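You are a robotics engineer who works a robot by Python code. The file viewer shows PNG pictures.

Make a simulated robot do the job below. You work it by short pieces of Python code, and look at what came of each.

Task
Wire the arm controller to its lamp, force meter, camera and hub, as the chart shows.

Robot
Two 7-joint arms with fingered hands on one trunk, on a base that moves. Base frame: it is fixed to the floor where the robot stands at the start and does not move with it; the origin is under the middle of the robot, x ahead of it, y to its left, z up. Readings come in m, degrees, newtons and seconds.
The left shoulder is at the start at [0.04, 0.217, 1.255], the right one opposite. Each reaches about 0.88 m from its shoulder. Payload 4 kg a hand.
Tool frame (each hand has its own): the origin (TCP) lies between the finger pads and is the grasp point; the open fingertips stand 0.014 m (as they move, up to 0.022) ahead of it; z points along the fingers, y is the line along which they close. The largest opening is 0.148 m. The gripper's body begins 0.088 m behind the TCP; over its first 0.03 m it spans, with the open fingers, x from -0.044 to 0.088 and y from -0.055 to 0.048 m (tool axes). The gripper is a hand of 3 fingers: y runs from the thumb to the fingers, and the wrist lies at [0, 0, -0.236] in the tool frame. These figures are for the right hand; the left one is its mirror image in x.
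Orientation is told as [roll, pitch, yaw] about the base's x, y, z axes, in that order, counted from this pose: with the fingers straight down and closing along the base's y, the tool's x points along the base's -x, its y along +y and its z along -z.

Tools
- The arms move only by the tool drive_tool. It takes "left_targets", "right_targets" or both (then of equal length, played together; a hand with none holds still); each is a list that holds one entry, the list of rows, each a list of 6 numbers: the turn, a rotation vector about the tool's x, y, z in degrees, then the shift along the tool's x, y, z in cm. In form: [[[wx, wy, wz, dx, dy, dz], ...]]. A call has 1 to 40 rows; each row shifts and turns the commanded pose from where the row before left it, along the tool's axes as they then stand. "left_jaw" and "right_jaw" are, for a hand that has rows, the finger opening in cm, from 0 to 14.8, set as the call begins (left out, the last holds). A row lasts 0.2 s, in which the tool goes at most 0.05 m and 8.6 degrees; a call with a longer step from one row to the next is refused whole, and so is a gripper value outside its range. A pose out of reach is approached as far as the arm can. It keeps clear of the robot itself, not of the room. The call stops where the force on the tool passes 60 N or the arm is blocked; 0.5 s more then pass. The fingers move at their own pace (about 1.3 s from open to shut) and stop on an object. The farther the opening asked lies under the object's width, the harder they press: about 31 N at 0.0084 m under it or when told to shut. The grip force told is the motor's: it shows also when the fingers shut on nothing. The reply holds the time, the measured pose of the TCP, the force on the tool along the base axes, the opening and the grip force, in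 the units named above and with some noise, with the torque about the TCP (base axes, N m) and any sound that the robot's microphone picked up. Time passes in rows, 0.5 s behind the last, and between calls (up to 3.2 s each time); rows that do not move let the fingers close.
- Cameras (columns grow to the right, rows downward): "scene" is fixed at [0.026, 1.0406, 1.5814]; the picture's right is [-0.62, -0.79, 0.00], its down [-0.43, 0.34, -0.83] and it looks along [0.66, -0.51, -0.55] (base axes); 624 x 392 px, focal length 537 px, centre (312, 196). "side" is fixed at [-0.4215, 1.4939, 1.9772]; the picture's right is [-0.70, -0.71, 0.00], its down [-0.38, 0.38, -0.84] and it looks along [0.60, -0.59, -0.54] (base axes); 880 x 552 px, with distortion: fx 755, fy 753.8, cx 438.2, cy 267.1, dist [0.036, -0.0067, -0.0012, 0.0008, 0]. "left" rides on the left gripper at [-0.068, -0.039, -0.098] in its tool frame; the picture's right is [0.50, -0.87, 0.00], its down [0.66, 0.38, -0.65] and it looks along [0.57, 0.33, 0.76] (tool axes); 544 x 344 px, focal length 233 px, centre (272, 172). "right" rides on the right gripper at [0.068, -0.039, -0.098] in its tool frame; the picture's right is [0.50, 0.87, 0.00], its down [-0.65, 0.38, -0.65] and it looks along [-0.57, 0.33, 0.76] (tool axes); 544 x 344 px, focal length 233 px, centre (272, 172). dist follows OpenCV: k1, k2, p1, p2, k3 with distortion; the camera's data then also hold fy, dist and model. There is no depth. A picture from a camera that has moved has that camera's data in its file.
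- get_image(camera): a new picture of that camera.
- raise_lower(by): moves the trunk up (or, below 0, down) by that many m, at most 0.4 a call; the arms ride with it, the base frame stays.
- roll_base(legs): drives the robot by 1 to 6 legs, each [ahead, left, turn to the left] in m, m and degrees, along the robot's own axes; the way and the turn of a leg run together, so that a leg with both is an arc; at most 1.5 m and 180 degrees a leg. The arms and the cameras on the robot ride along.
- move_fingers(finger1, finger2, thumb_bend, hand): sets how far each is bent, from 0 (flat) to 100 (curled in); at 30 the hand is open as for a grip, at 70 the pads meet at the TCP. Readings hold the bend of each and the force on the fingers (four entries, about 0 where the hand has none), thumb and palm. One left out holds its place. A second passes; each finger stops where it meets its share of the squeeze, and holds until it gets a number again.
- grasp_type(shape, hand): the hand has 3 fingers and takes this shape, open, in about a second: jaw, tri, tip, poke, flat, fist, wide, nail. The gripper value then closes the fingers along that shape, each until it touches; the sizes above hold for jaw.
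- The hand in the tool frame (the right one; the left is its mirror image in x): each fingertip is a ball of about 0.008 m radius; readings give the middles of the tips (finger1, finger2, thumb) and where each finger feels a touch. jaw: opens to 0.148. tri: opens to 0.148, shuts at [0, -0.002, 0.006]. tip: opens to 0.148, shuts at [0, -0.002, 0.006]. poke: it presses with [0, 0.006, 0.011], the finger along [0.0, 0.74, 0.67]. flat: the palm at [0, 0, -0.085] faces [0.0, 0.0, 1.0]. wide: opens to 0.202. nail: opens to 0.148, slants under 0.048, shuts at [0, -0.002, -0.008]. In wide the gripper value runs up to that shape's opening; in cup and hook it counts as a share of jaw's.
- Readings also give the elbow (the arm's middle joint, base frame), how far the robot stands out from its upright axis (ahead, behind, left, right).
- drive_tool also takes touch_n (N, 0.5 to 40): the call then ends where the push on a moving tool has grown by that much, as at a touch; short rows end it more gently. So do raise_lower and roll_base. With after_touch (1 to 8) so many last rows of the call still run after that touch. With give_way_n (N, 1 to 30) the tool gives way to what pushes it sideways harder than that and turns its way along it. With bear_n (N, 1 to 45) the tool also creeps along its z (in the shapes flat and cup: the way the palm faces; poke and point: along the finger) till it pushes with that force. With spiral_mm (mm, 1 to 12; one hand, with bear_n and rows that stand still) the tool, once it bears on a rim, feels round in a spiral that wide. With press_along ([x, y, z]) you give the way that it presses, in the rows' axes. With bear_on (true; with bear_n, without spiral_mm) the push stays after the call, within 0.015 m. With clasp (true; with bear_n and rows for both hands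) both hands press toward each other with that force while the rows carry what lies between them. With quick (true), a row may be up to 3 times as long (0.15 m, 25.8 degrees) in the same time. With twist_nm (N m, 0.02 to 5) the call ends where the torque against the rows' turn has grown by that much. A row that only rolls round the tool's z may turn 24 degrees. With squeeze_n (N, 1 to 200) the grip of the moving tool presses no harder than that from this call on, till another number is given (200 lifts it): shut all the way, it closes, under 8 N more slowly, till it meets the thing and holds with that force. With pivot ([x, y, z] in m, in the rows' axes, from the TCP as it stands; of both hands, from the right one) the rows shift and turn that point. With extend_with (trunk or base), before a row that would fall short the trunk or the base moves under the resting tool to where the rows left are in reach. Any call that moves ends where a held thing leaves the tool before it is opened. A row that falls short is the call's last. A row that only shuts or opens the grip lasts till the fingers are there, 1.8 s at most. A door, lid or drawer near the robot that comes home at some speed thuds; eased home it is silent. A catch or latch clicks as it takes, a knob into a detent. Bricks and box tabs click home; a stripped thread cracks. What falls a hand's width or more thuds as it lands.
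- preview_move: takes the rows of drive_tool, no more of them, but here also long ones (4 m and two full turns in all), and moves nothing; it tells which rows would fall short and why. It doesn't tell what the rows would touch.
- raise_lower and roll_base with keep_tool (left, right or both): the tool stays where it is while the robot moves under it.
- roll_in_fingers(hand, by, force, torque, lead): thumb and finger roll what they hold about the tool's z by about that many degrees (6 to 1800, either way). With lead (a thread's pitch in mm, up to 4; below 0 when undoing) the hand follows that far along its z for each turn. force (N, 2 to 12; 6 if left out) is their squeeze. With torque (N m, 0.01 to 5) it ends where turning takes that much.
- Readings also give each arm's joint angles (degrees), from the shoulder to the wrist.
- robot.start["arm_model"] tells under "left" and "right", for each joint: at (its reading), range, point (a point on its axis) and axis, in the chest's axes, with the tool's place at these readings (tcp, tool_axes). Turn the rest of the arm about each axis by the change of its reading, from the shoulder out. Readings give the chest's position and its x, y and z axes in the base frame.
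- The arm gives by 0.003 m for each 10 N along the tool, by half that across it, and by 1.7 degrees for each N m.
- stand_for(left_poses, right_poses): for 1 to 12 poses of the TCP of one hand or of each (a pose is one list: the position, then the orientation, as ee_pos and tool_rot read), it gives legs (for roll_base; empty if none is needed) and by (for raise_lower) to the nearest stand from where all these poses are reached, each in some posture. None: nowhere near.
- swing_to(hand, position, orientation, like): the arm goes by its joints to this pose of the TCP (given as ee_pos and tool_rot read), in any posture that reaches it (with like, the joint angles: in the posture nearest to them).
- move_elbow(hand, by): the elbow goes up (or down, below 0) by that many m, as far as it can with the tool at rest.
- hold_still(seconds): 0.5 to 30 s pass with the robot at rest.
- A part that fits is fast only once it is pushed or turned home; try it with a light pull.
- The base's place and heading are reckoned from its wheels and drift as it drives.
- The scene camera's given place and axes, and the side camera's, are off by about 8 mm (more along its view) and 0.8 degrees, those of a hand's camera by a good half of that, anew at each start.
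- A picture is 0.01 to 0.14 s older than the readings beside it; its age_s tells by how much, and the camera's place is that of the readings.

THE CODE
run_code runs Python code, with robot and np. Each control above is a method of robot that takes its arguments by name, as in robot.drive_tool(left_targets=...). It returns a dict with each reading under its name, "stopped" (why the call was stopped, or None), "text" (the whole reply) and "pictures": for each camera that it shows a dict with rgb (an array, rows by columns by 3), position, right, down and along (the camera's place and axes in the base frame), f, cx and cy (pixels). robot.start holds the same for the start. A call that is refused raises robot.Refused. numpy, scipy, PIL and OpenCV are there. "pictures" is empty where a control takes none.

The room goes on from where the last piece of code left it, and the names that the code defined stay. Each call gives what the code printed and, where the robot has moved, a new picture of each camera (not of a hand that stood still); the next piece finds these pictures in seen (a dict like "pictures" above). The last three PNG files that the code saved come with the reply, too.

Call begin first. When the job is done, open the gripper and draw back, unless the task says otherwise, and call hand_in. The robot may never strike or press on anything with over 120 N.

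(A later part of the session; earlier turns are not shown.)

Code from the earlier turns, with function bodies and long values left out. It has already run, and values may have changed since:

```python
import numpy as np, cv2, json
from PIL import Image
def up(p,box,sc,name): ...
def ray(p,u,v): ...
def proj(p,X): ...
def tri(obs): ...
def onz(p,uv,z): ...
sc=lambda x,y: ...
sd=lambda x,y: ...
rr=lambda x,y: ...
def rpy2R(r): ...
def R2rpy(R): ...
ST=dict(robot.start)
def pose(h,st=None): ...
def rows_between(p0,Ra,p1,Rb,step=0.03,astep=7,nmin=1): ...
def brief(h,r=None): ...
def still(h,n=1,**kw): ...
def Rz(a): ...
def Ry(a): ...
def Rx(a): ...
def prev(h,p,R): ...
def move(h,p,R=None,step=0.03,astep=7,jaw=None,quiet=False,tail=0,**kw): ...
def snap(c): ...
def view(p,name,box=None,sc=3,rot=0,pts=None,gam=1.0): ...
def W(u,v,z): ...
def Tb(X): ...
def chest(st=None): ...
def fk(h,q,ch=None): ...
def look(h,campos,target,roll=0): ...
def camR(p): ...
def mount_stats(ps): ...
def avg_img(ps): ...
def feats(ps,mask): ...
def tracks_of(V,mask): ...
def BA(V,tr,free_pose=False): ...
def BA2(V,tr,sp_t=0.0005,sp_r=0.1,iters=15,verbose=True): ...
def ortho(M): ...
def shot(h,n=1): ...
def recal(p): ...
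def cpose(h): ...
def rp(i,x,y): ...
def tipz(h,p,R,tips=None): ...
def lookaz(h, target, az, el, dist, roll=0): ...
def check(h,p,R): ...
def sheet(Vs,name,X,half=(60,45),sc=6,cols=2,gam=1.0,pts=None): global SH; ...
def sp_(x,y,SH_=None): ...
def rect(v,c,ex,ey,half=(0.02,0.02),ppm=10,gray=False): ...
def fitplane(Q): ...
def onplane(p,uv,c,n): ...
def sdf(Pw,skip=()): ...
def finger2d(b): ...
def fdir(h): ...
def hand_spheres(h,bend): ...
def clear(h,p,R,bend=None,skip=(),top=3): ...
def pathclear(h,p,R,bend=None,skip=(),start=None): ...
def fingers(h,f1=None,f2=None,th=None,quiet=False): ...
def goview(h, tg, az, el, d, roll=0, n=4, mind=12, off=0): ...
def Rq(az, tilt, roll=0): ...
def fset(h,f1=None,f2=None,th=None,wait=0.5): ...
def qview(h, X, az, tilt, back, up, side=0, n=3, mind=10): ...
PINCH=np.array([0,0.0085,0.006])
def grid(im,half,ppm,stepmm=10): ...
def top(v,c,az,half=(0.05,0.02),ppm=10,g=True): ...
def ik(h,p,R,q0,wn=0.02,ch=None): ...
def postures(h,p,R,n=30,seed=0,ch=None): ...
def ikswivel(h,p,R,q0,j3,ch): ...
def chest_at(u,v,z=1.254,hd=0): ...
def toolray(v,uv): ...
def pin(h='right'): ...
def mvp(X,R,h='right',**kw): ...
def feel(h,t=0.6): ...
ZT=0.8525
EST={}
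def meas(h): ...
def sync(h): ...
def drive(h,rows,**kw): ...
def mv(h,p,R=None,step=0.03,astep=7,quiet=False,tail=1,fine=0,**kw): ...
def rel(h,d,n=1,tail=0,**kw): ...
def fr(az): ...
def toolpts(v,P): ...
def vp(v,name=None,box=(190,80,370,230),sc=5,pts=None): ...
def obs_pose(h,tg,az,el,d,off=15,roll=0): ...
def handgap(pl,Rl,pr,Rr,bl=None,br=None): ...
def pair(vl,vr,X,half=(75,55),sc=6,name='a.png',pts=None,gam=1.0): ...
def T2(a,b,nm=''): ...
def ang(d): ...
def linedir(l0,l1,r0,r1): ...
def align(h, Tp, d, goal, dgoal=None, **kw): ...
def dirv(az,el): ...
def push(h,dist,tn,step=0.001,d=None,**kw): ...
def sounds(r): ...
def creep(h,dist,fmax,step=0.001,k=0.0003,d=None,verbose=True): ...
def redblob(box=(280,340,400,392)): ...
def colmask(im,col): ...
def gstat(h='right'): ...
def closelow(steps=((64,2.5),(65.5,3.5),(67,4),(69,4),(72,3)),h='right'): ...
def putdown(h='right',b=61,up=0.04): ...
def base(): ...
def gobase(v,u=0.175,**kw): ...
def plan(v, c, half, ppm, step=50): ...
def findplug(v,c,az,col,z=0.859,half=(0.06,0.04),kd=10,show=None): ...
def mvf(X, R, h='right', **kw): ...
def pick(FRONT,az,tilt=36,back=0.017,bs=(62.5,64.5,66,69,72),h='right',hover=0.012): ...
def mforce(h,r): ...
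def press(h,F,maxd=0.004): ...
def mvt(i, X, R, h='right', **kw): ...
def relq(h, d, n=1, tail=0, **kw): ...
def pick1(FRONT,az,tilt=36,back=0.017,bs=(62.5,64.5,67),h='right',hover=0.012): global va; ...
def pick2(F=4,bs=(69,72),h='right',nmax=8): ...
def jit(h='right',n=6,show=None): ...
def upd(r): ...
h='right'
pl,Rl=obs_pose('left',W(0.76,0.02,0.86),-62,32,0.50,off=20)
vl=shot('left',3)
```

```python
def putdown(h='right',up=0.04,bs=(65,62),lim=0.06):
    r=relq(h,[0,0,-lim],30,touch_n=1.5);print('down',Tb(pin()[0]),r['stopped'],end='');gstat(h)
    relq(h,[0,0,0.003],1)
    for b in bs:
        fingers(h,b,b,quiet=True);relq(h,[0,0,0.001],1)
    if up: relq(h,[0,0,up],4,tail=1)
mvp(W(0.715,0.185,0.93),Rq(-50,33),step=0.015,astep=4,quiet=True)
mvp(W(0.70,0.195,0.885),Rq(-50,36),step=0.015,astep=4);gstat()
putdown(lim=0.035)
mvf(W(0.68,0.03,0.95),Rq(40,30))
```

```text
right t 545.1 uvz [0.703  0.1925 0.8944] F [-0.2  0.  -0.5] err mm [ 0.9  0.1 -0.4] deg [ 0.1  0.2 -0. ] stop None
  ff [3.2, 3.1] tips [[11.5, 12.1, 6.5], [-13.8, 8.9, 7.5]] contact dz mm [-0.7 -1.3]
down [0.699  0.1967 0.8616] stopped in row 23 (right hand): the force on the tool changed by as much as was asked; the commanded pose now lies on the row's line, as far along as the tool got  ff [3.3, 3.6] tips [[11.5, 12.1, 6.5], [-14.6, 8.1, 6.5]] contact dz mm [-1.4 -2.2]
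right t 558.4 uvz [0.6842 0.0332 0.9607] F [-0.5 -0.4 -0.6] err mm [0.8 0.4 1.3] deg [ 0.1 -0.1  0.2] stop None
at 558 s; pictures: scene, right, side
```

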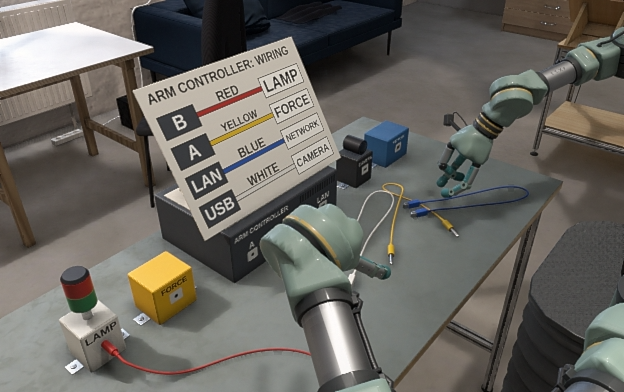

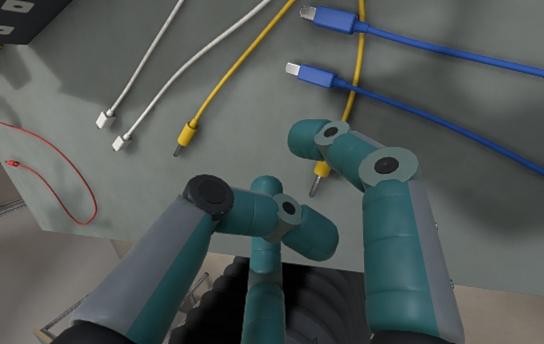

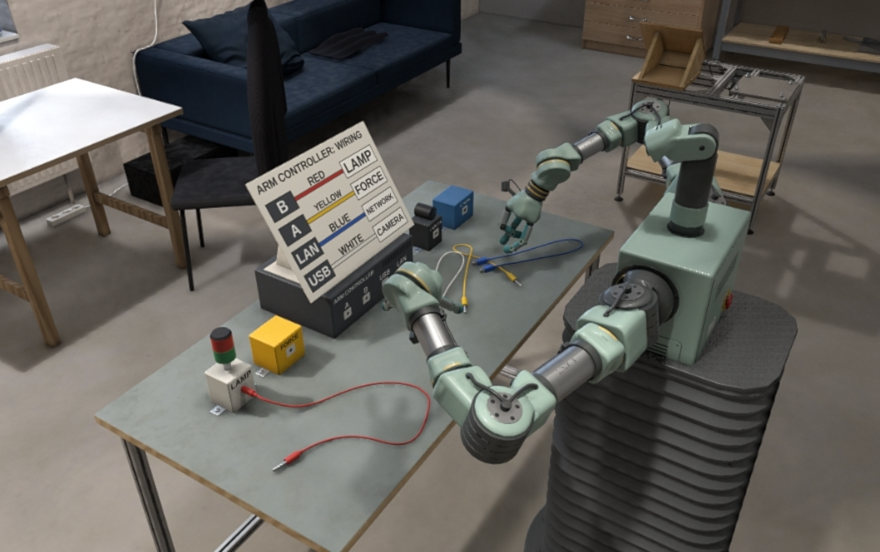

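```python
B1=W(0.757,0.005,0.859);R=Rq(60,18)
mvf(B1+fr(60)@[-0.025,-0.004,0.032],R)
v=shot('right',3);FRONT,AZ=findplug(v,B1,60,'blue',show='a.png');print(ST['right_joint angles'])
for ro in(50,-50):
    R=Rq(20,18,ro);p=W(0.80,-0.14,0.872)-R@PINCH;print(ro,clear('right',p,R,[67,67,100]),check('right',p,R)[:150],Tb(p-R[:,2]*0.236))
```

```text
right t 559.9 uvz [ 0.7519 -0.0128  0.8994] F [-0.   0.3  0.3] err mm [0.8 0.4 0.1] deg [ 0.  -0.3  0.1] stop None
plug front [0.7674 0.0162 0.859 ] az 58.6 width 17.2..18.0 len 32.8
[103.2, 43.9, -120.0, 87.1, -87.8, 62.4, -42.6]
50 [('table/f1', -0.4), ('table/cam', 17.7), ('table/f2', 20.8)] right hand would fall short: row 6, 7, 8 (row 6: the arm is stretched; short by 0.008 m and 3.0 degrees; no clear posture reaches the last pose from h [ 0.7983 -0.3304  1.0216]
-50 [('table/f2', -0.4), ('table/f1', 20.8), ('table/th', 31.3)] every row is in reach [0.6763 0.0048 1.0216]
at 560 s; pictures: scene, right, side, a.png
```

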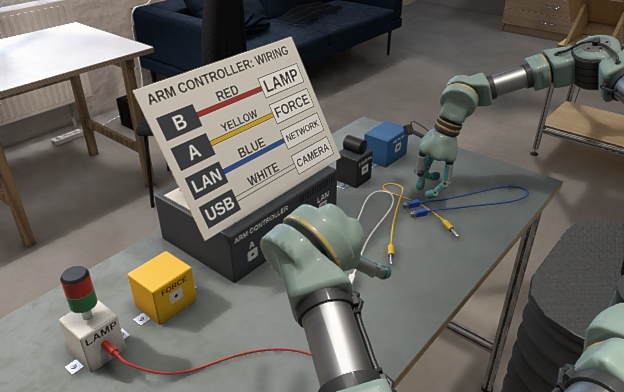

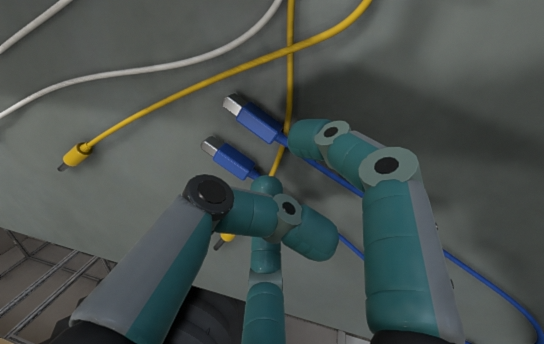

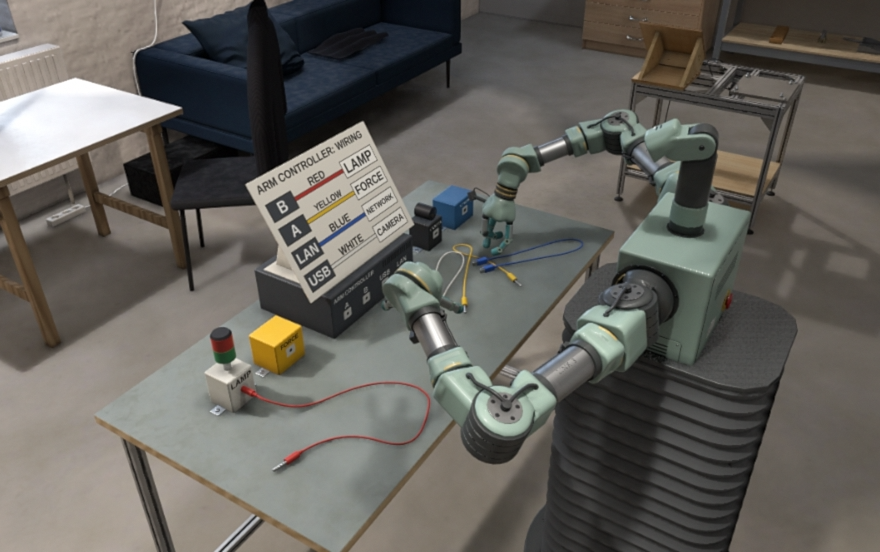

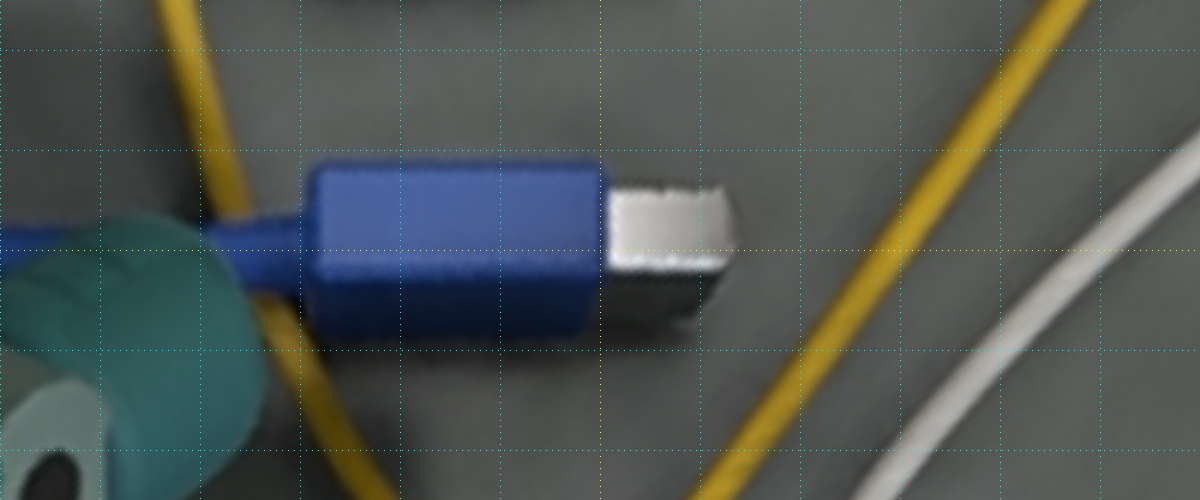

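```python
def pickstand(FRONT,az,tilt=18,back=0.015,bs=(63.5,65.5,67,68.5),h='right',z=0.8628):
    R=Rq(az,tilt);G=FRONT-fr(az)[:,0]*back;G[2]=z
    fingers(h,bs[0],bs[0],quiet=True)
    mvf(G+[0,0,0.024],R,quiet=True);mvf(G+[0,0,0.01],R,step=0.006,quiet=True);mvf(G,R,step=0.002,quiet=True,touch_n=2.2)
    print(Tb(pin()[0]),end='');gstat(h);va=shot(h,2)
    for b in bs[1:]:
        fingers(h,b,b,quiet=True);print(b,end='');gstat(h)
        if min(ST[h+'_finger forces'][:2])>2.5: break
    relq(h,[0,0,0.012],4,tail=1);print('lifted',end='');gstat(h)
    Image.fromarray(np.hstack([vp(va),vp(shot(h,2))])).save('pick.png')
    return min(ST[h+'_finger forces'][:2])>1.5
print(pickstand(FRONT,AZ))
```

```text
[0.759  0.0038 0.8639]  ff [0.0, 0.9] tips [[17.8, 9.8, 6.1], [-18.3, 11.5, 6.6]] 
65.5  ff [0.0, 0.1] tips [[14.5, 7.7, 6.1], [-15.2, 8.0, 5.8]] 
67  ff [3.4, 3.5] tips [[12.0, 7.1, 6.2], [-12.2, 6.9, 7.3]] contact dz mm [-0.   1.5]
lifted  ff [3.6, 3.6] tips [[12.0, 7.1, 6.2], [-12.2, 6.9, 7.3]] contact dz mm [-1.3  1.8]
True
at 568 s; pictures: scene, right, side, pick.png
```

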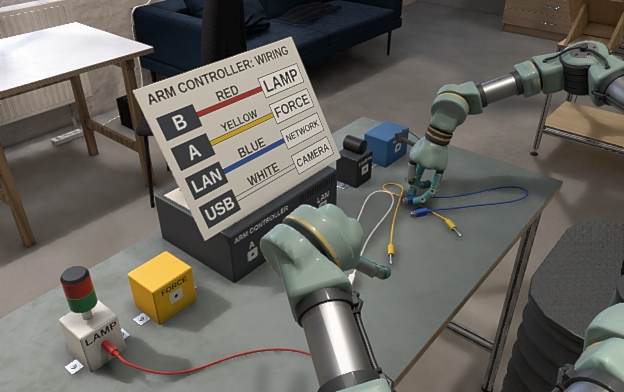

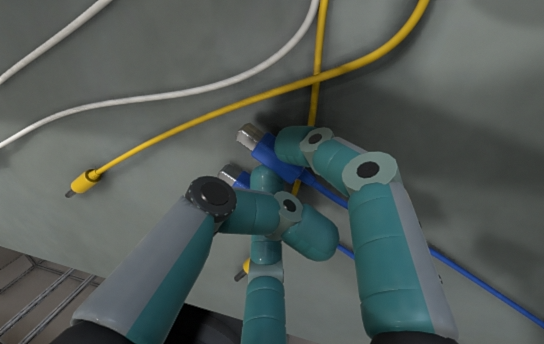

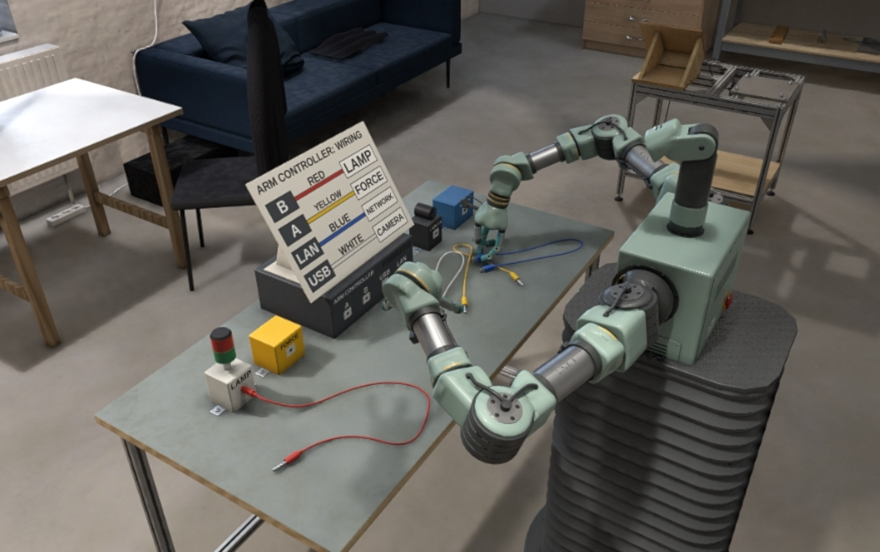

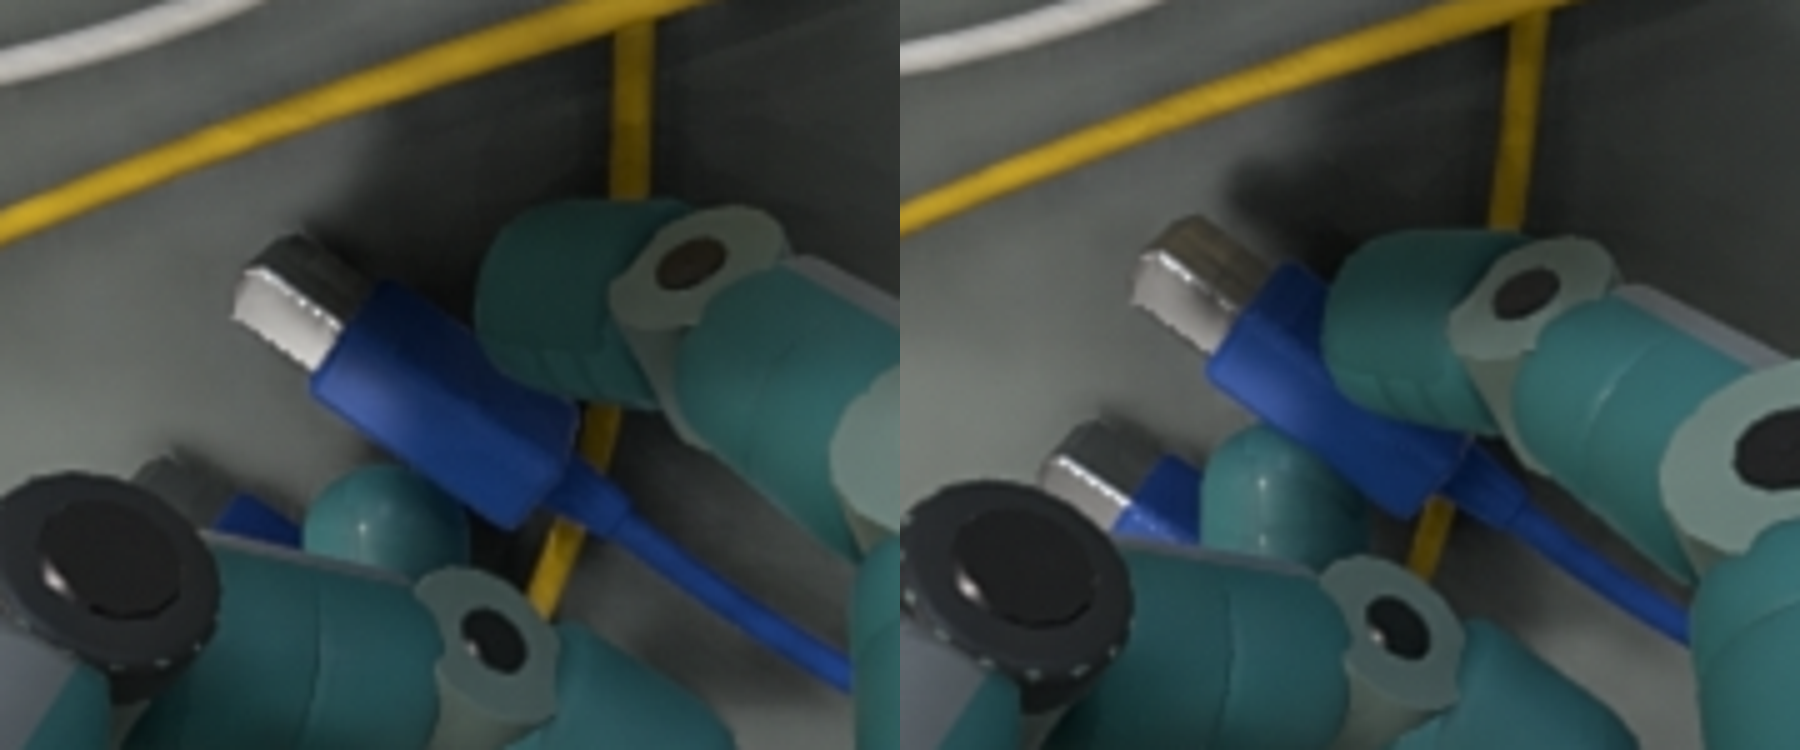

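```python
relq(h,[0,0,0.035],3)
mvp(W(0.80,-0.15,0.905),Rq(20,18),step=0.015,astep=4,quiet=True);gstat()
R=Rq(20,18,-52);X_=W(0.805,-0.155,0.885);print(pathclear('right',X_-R@PINCH,R),check('right',X_-R@PINCH,R)[:200])
mvp(X_,R,step=0.01,astep=5);gstat();print(ST['right_joint angles'])
r=relq(h,[0,0,-0.025],20,touch_n=1.8);print(Tb(pin()[0]),r['stopped']);gstat()
relq(h,[0,0,0.002],1)
vp(shot(h,2),'a.png');
```

```text
ff [3.7, 3.6] tips [[12.0, 7.1, 6.2], [-12.2, 6.9, 7.3]] contact dz mm [-1.   0.2]
('table/f2', 11.6) every row is in reach
right t 577.3 uvz [ 0.8081 -0.1473  0.8906] F [-0.4 -0.4 -0.7] err mm [-0.5 -0.6  0.5] deg [-0.1 -0.2  0.2] stop None
  ff [3.5, 3.5] tips [[12.0, 7.1, 6.2], [-12.2, 6.9, 7.3]] contact dz mm [-4.5  5.7]
[102.5, 31.4, -139.5, 94.4, -161.6, 87.3, 29.8]
[ 0.805  -0.1551  0.8729] stopped in row 13 (right hand): the force on the tool changed by as much as was asked; the commanded pose now lies on the row's line, as far along as the tool got
  ff [3.0, 6.5] tips [[11.3, 5.6, 6.2], [-12.0, 6.3, 4.6]] contact dz mm [ -3.9 -13.9]
at 581 s; pictures: scene, right, side, a.png
```

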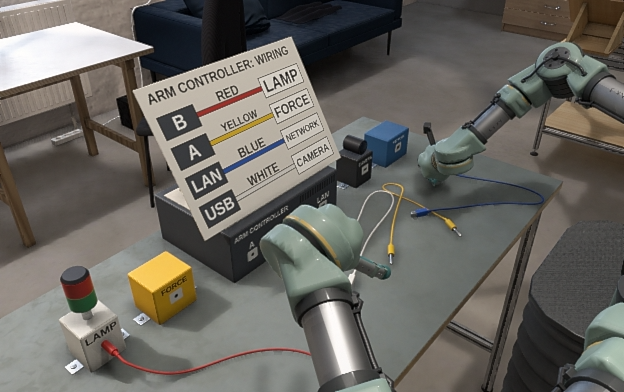

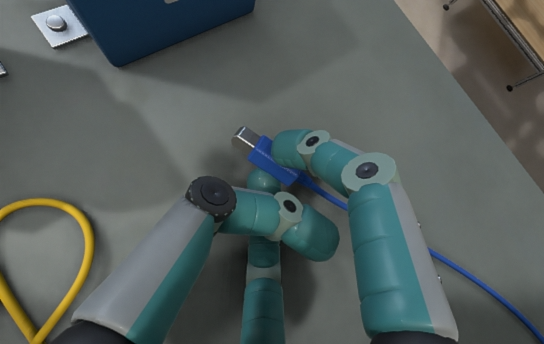

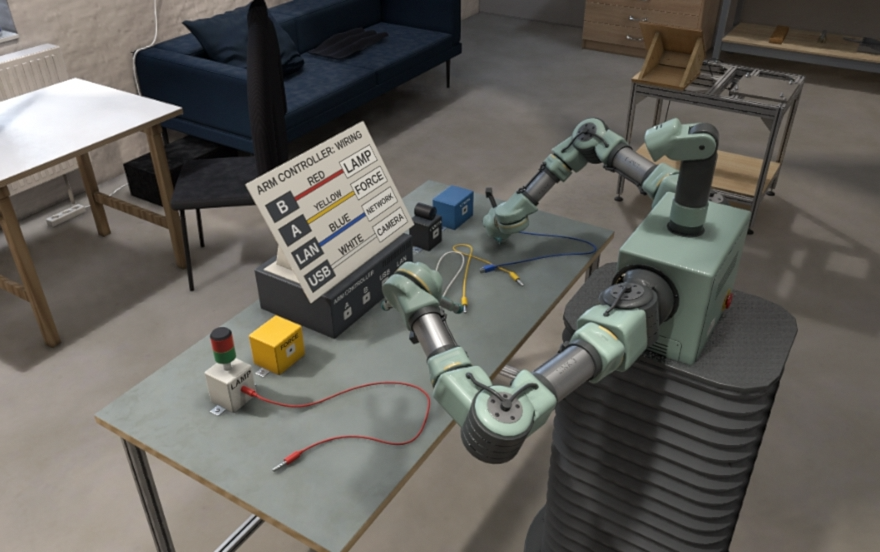

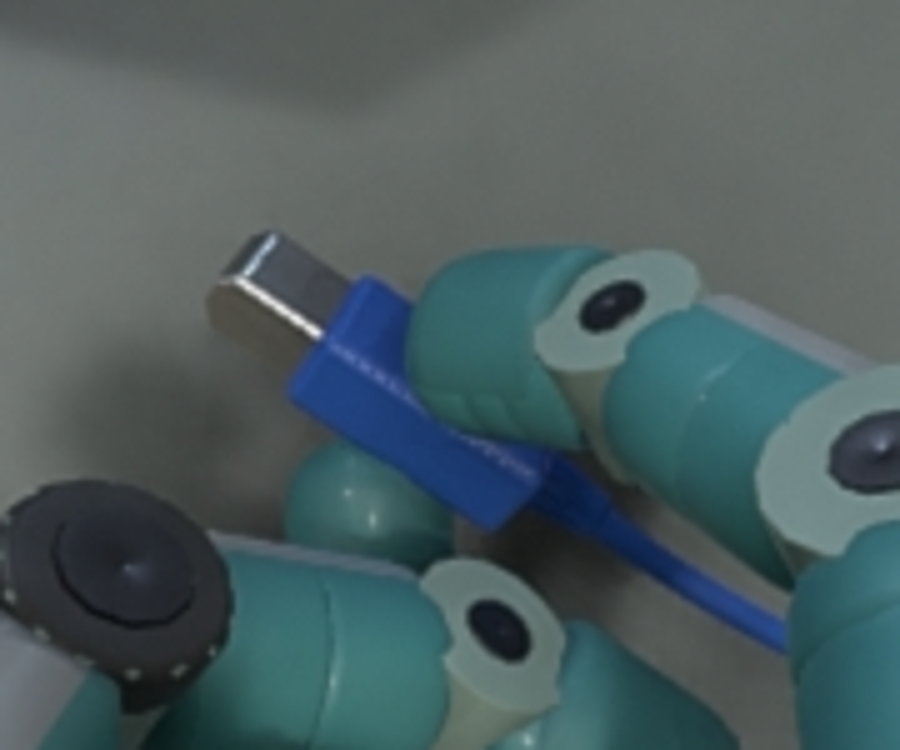

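```python
v=shot(h);print([Tb(onz(v,uv,ZT)) for uv in[(398,3),(540,188)]])
fingers(h,65,None,None,quiet=True);v0=shot(h)
fingers(h,58,None,None,quiet=True);v1=shot(h)
relq(h,fr(20)[:,1]*0.02+[0,0,0.001],10,tail=1);v2=shot(h)
relq(h,[0,0,0.03],3,tail=1);v3=shot(h)
Image.fromarray(np.vstack([np.hstack([vp(v0,sc=4),vp(v1,sc=4)]),np.hstack([vp(v2,sc=4),vp(v3,sc=4)])])).save('a.png')
```

```text
[array([ 0.8625, -0.3514,  0.8525]), array([ 0.6529, -0.3491,  0.8525])]
at 587 s; pictures: scene, right, side, a.png
```

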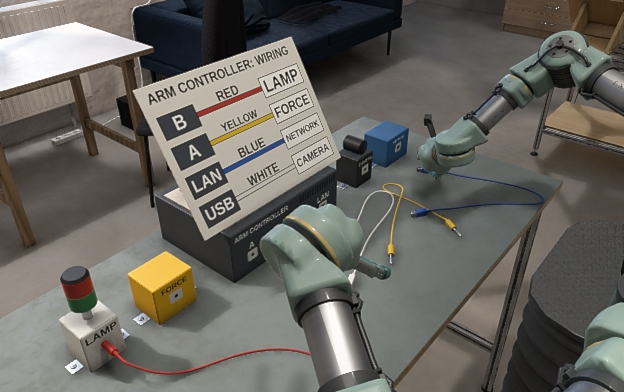

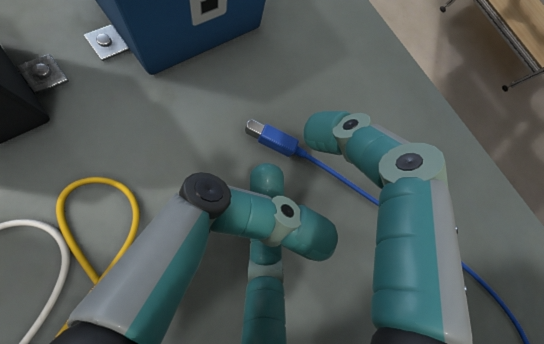

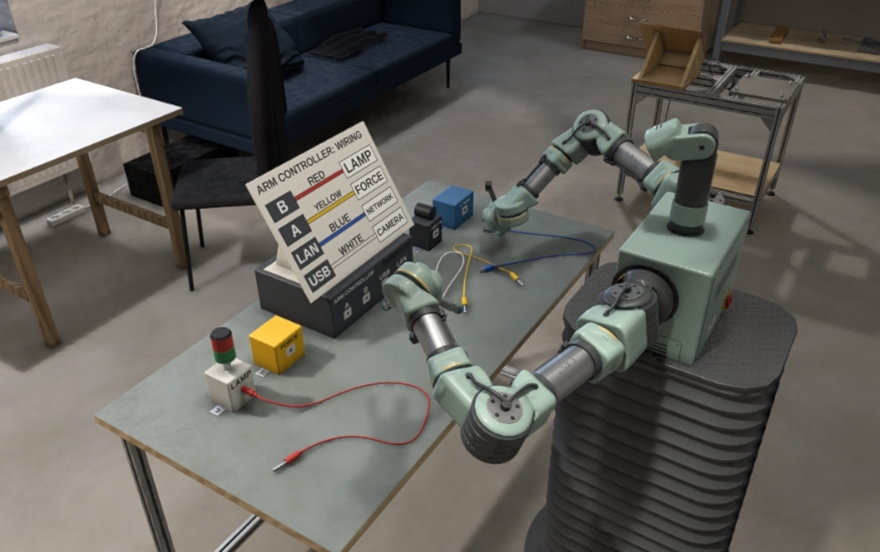

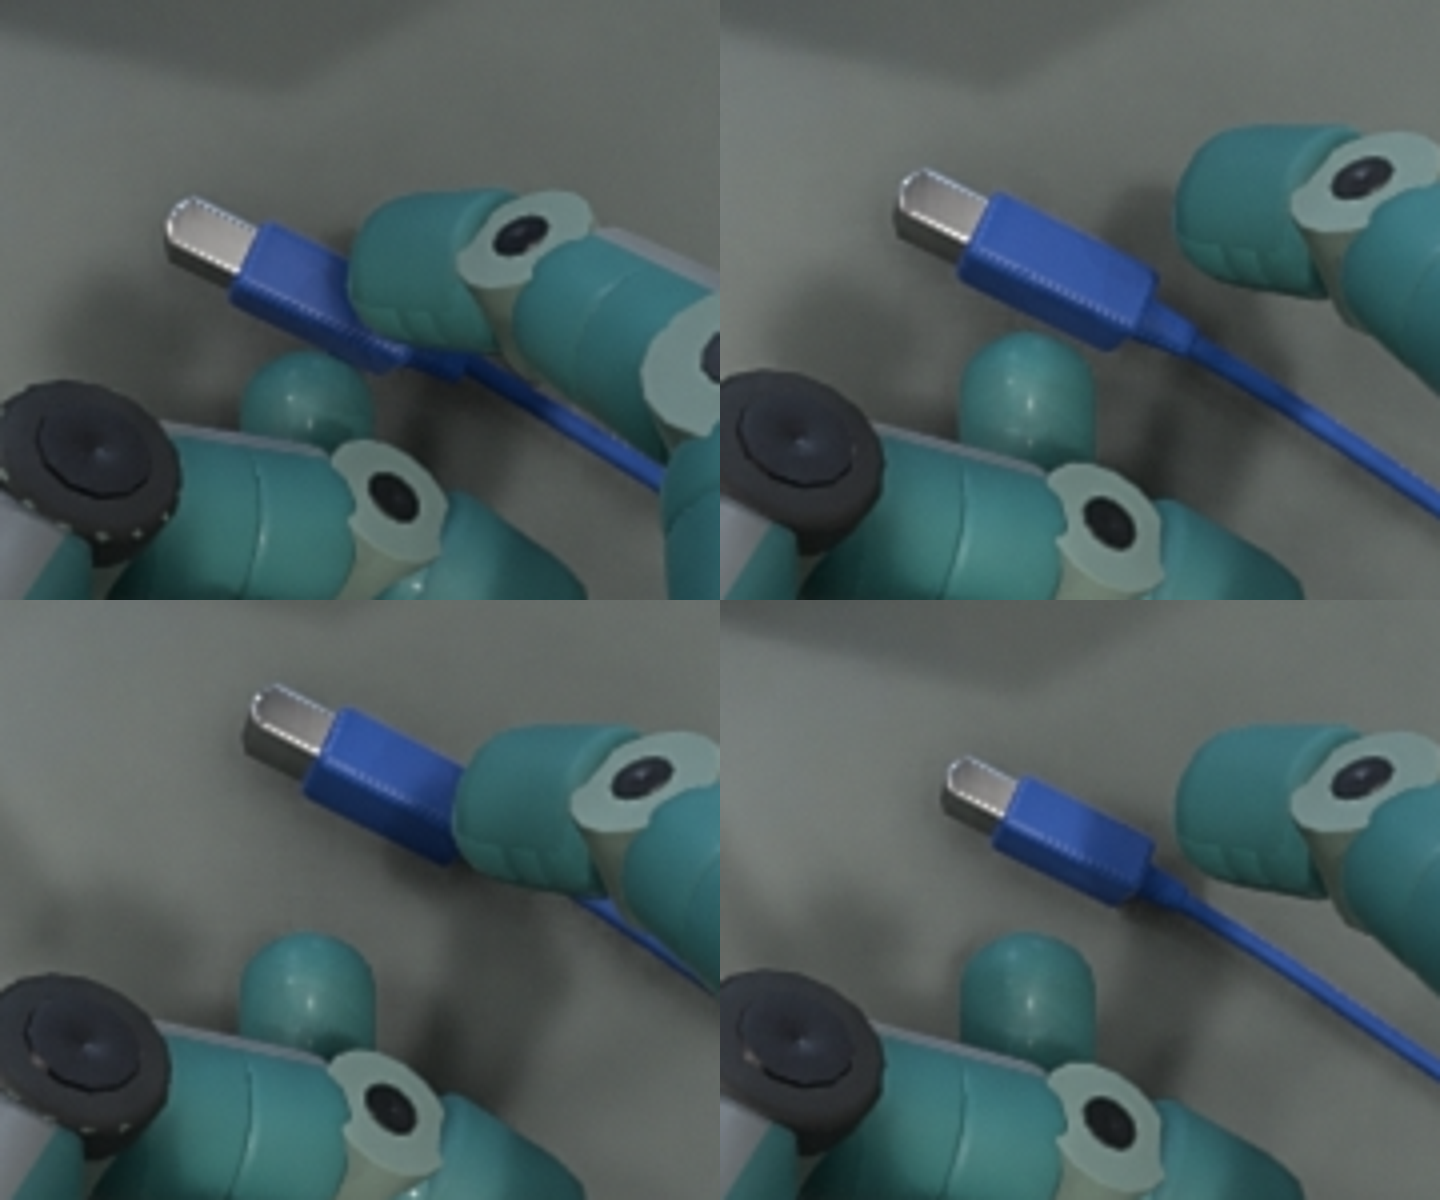

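```python
fingers(h,58,58,quiet=True)
C=onz(v3,(273,139),0.857);print(Tb(C))
mvf(C+[0,0,0.06],Rq(20,30))
mvf(C+fr(20)@[-0.01,0.062,0.035],Rq(20,36));v0=shot(h,3)
mvf(C+fr(20)@[-0.025,-0.006,0.03],Rq(20,36));v=shot(h,3)
FRONT,AZ=findplug(v,C,22,'blue',z=0.857)
Image.fromarray(np.vstack([top(x,FRONT+[0,0,dz],AZ,(0.05,0.02),12) for x,dz in((v0,0.005),(v,0.005),(v,0))])).save('a.png')
```

```text
[ 0.8187 -0.1614  0.857 ]
right t 591.2 uvz [ 0.8222 -0.1609  0.9268] F [ 0.7  0.9 -0.1] err mm [-0.6 -1.   0.4] deg [ 0.1  0.3 -0.4] stop None
right t 592.5 uvz [ 0.7927 -0.106   0.9019] F [ 0.3 -0.2 -0.5] err mm [ 1.5 -0.6  0. ] deg [-0.1  0.  -0. ] stop None
right t 593.9 uvz [ 0.7995 -0.1758  0.8961] F [ 0.6  0.4 -0.7] err mm [-0.8 -1.3 -0.7] deg [-0.  0.  0.] stop None
plug front [ 0.8276 -0.1569  0.857 ] az 30.7 width 17.0..18.5 len 37.2
at 594 s; pictures: scene, right, side, a.png
```

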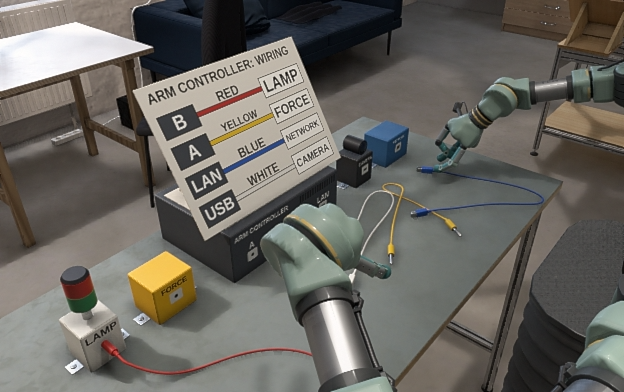

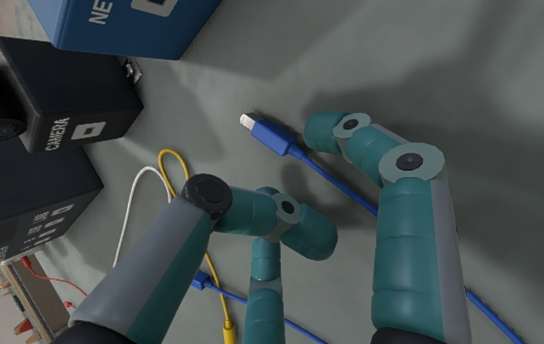

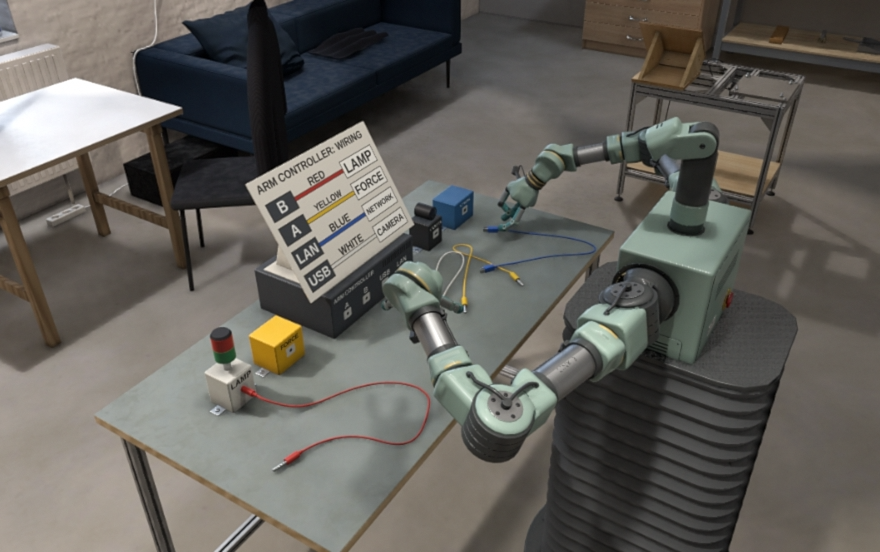

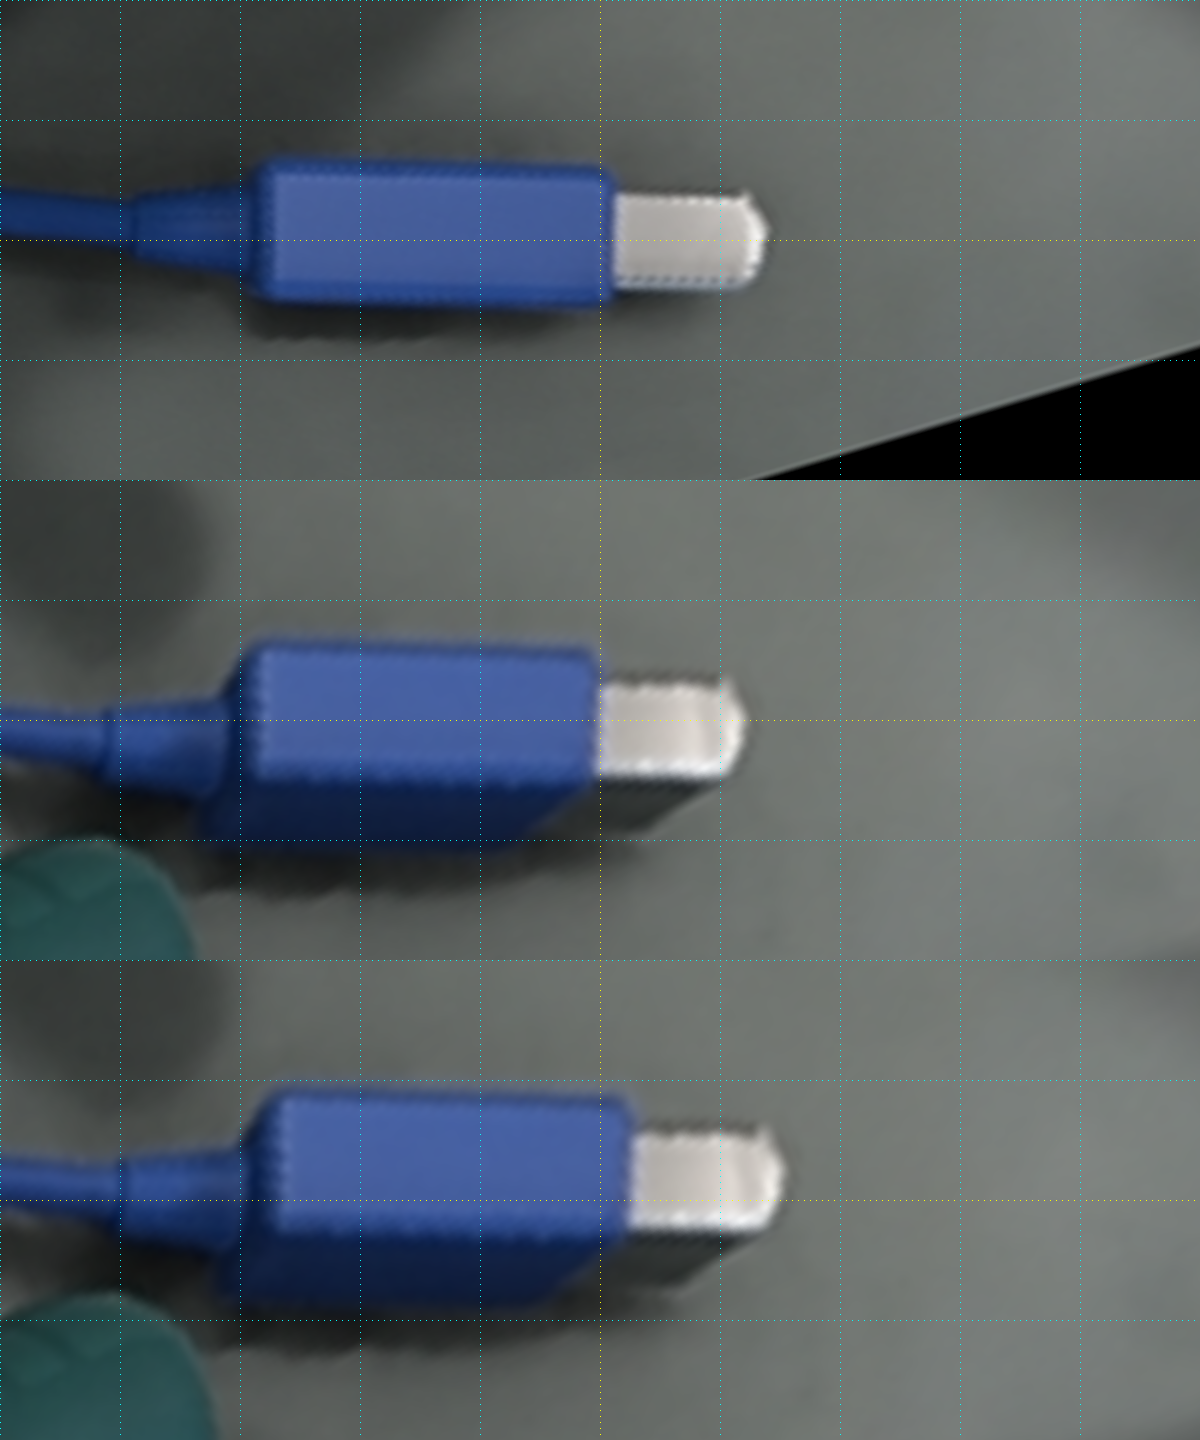

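```python
ZT=0.851
def tipover(C,az,i,path,tilt=25,h='right',b=56):
    # C: middle of the body; finger i (1: left finger pushes to the right, 0: right finger pushes left); path: (side mm, height mm)
    fingers(h,b,b,quiet=True);R=Rq(az,tilt);sgn=-1 if i==1 else 1;e=fr(az)[:,1]*sgn
    P=[np.array([C[0],C[1],ZT])+e*s/1000+[0,0,z/1000] for s,z in path]
    mvt(i,P[0]+[0,0,0.02],R,quiet=True);mvt(i,P[0],R,step=0.005,quiet=True);ims=[vp(shot(h),sc=3)]
    for X in P[1:]:
        r=mvt(i,X,R,step=0.002,quiet=True,tail=2);print(mforce(h,r).round(1),ST[h+'_finger forces'][:2],end=' | ');ims.append(vp(shot(h),sc=3))
    relq(h,[0,0,0.015],3,tail=2);ims.append(vp(shot(h),sc=3))
    while len(ims)%3: ims.append(ims[0]*0)
    Image.fromarray(np.vstack([np.hstack(ims[k:k+3]) for k in range(0,len(ims),3)])).save('a.png')
AZ=29.7;C=FRONT+fr(AZ)@[-0.013,0.0003,0]
tipover(C,AZ,1,[(-18,13),(-10,16),(-3,20),(4,21.5),(11,21)])
```

```text
[ 0.3 -0.4 -0.1] [0.0, 0.0] | [ 0.3 -0.   0.3] [0.0, 0.0] | [-0.3  0.2 -0.2] [0.0, 0.0] | [-0.5 -0.6  1. ] [0.0, 1.4] |
at 605 s; pictures: scene, right, side, a.png
```

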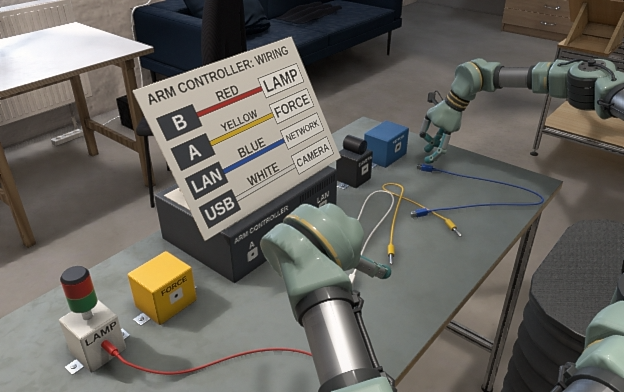

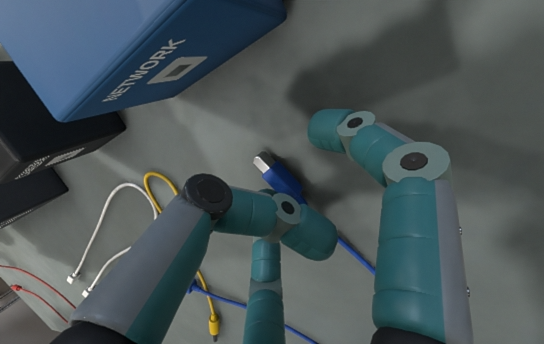

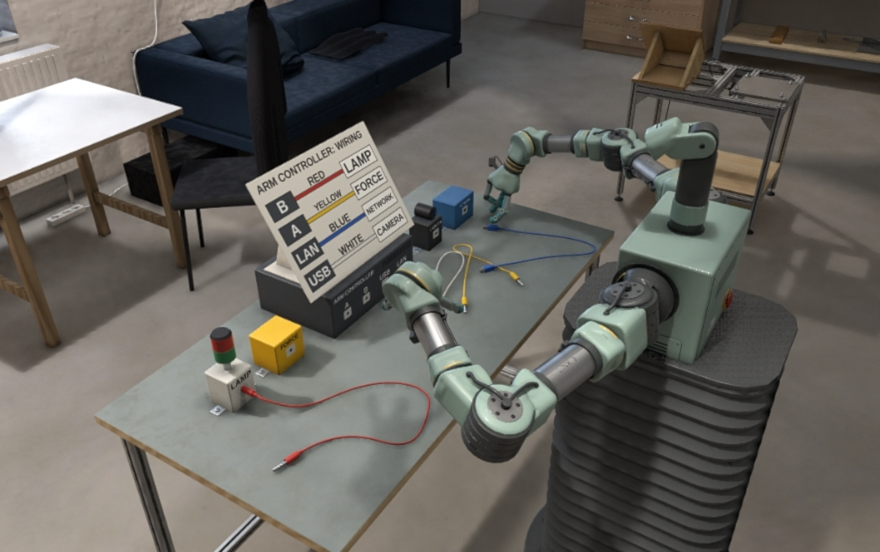

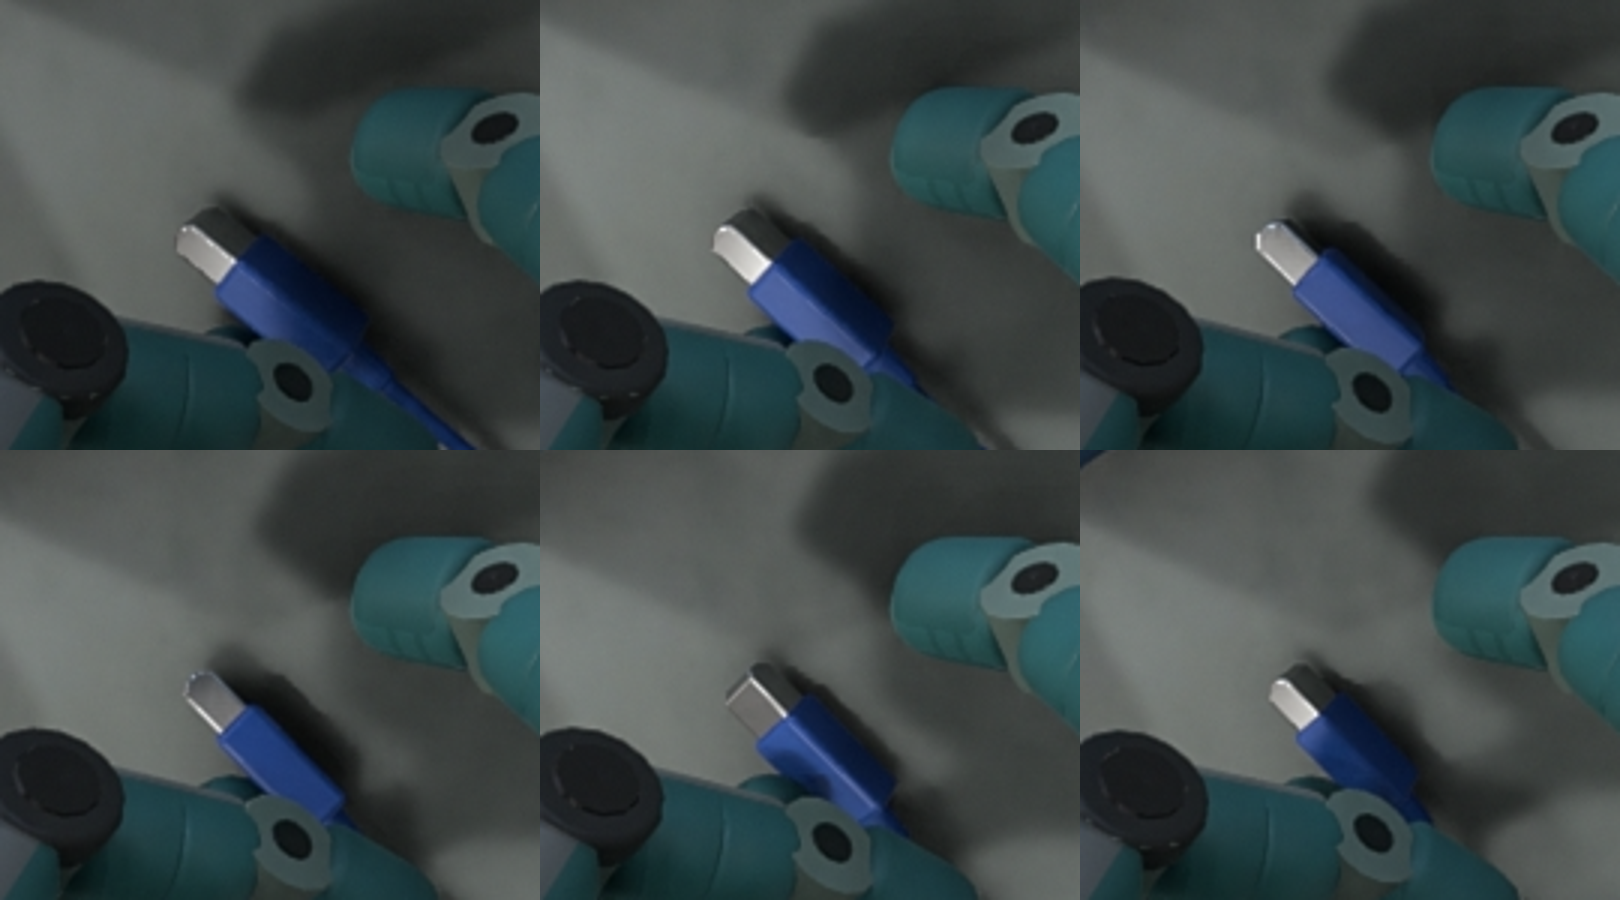

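```python
fingers(h,58,58,quiet=True)
mvf(C+fr(AZ)@[-0.025,-0.006,0.03],Rq(AZ,30));v=shot(h,2)
FRONT,AZ=findplug(v,C,AZ,'blue',z=0.8585);C=FRONT+fr(AZ)@[-0.013,0.0003,0]
R=Rq(AZ,25);e=-fr(AZ)[:,1];fingers(h,58,58,quiet=True)
P=[np.array([C[0],C[1],ZT])+e*s/1000+[0,0,z/1000] for s,z in [(-18,13),(-10,16),(-3,20),(4,21.5),(11,20.5),(15,19.5)]]
mvt(1,P[0]+[0,0,0.02],R,quiet=True);mvt(1,P[0],R,step=0.005,quiet=True)
for X_ in P[1:]: r=mvt(1,X_,R,step=0.002,quiet=True)
print(feel(h),ST['right_finger forces']);ims=[vp(shot(h),sc=3)]
upd(robot.hold_still(seconds=25));ims.append(vp(shot(h),sc=3))
for k in range(4):
    relq(h,[0,0,0.003],3,tail=3);ims.append(vp(shot(h),sc=3))
Image.fromarray(np.vstack([np.hstack(ims[k:k+3]) for k in range(0,len(ims),3)])).save('a.png')
```

```text
right t 606.7 uvz [ 0.8013 -0.1782  0.8947] F [-0.7 -0.4  0.6] err mm [ 0.   0.4 -1.8] deg [-0.1  0.2 -0. ] stop None
plug front [ 0.8331 -0.1691  0.8585] az 19.7 width 18.5..18.8 len 34.5
[ 0.9557 -0.0032  3.24  ] [0.1, 2.8, 0.0, 0.0, 0.0, 0.0]
at 648 s; pictures: scene, right, side, a.png
```

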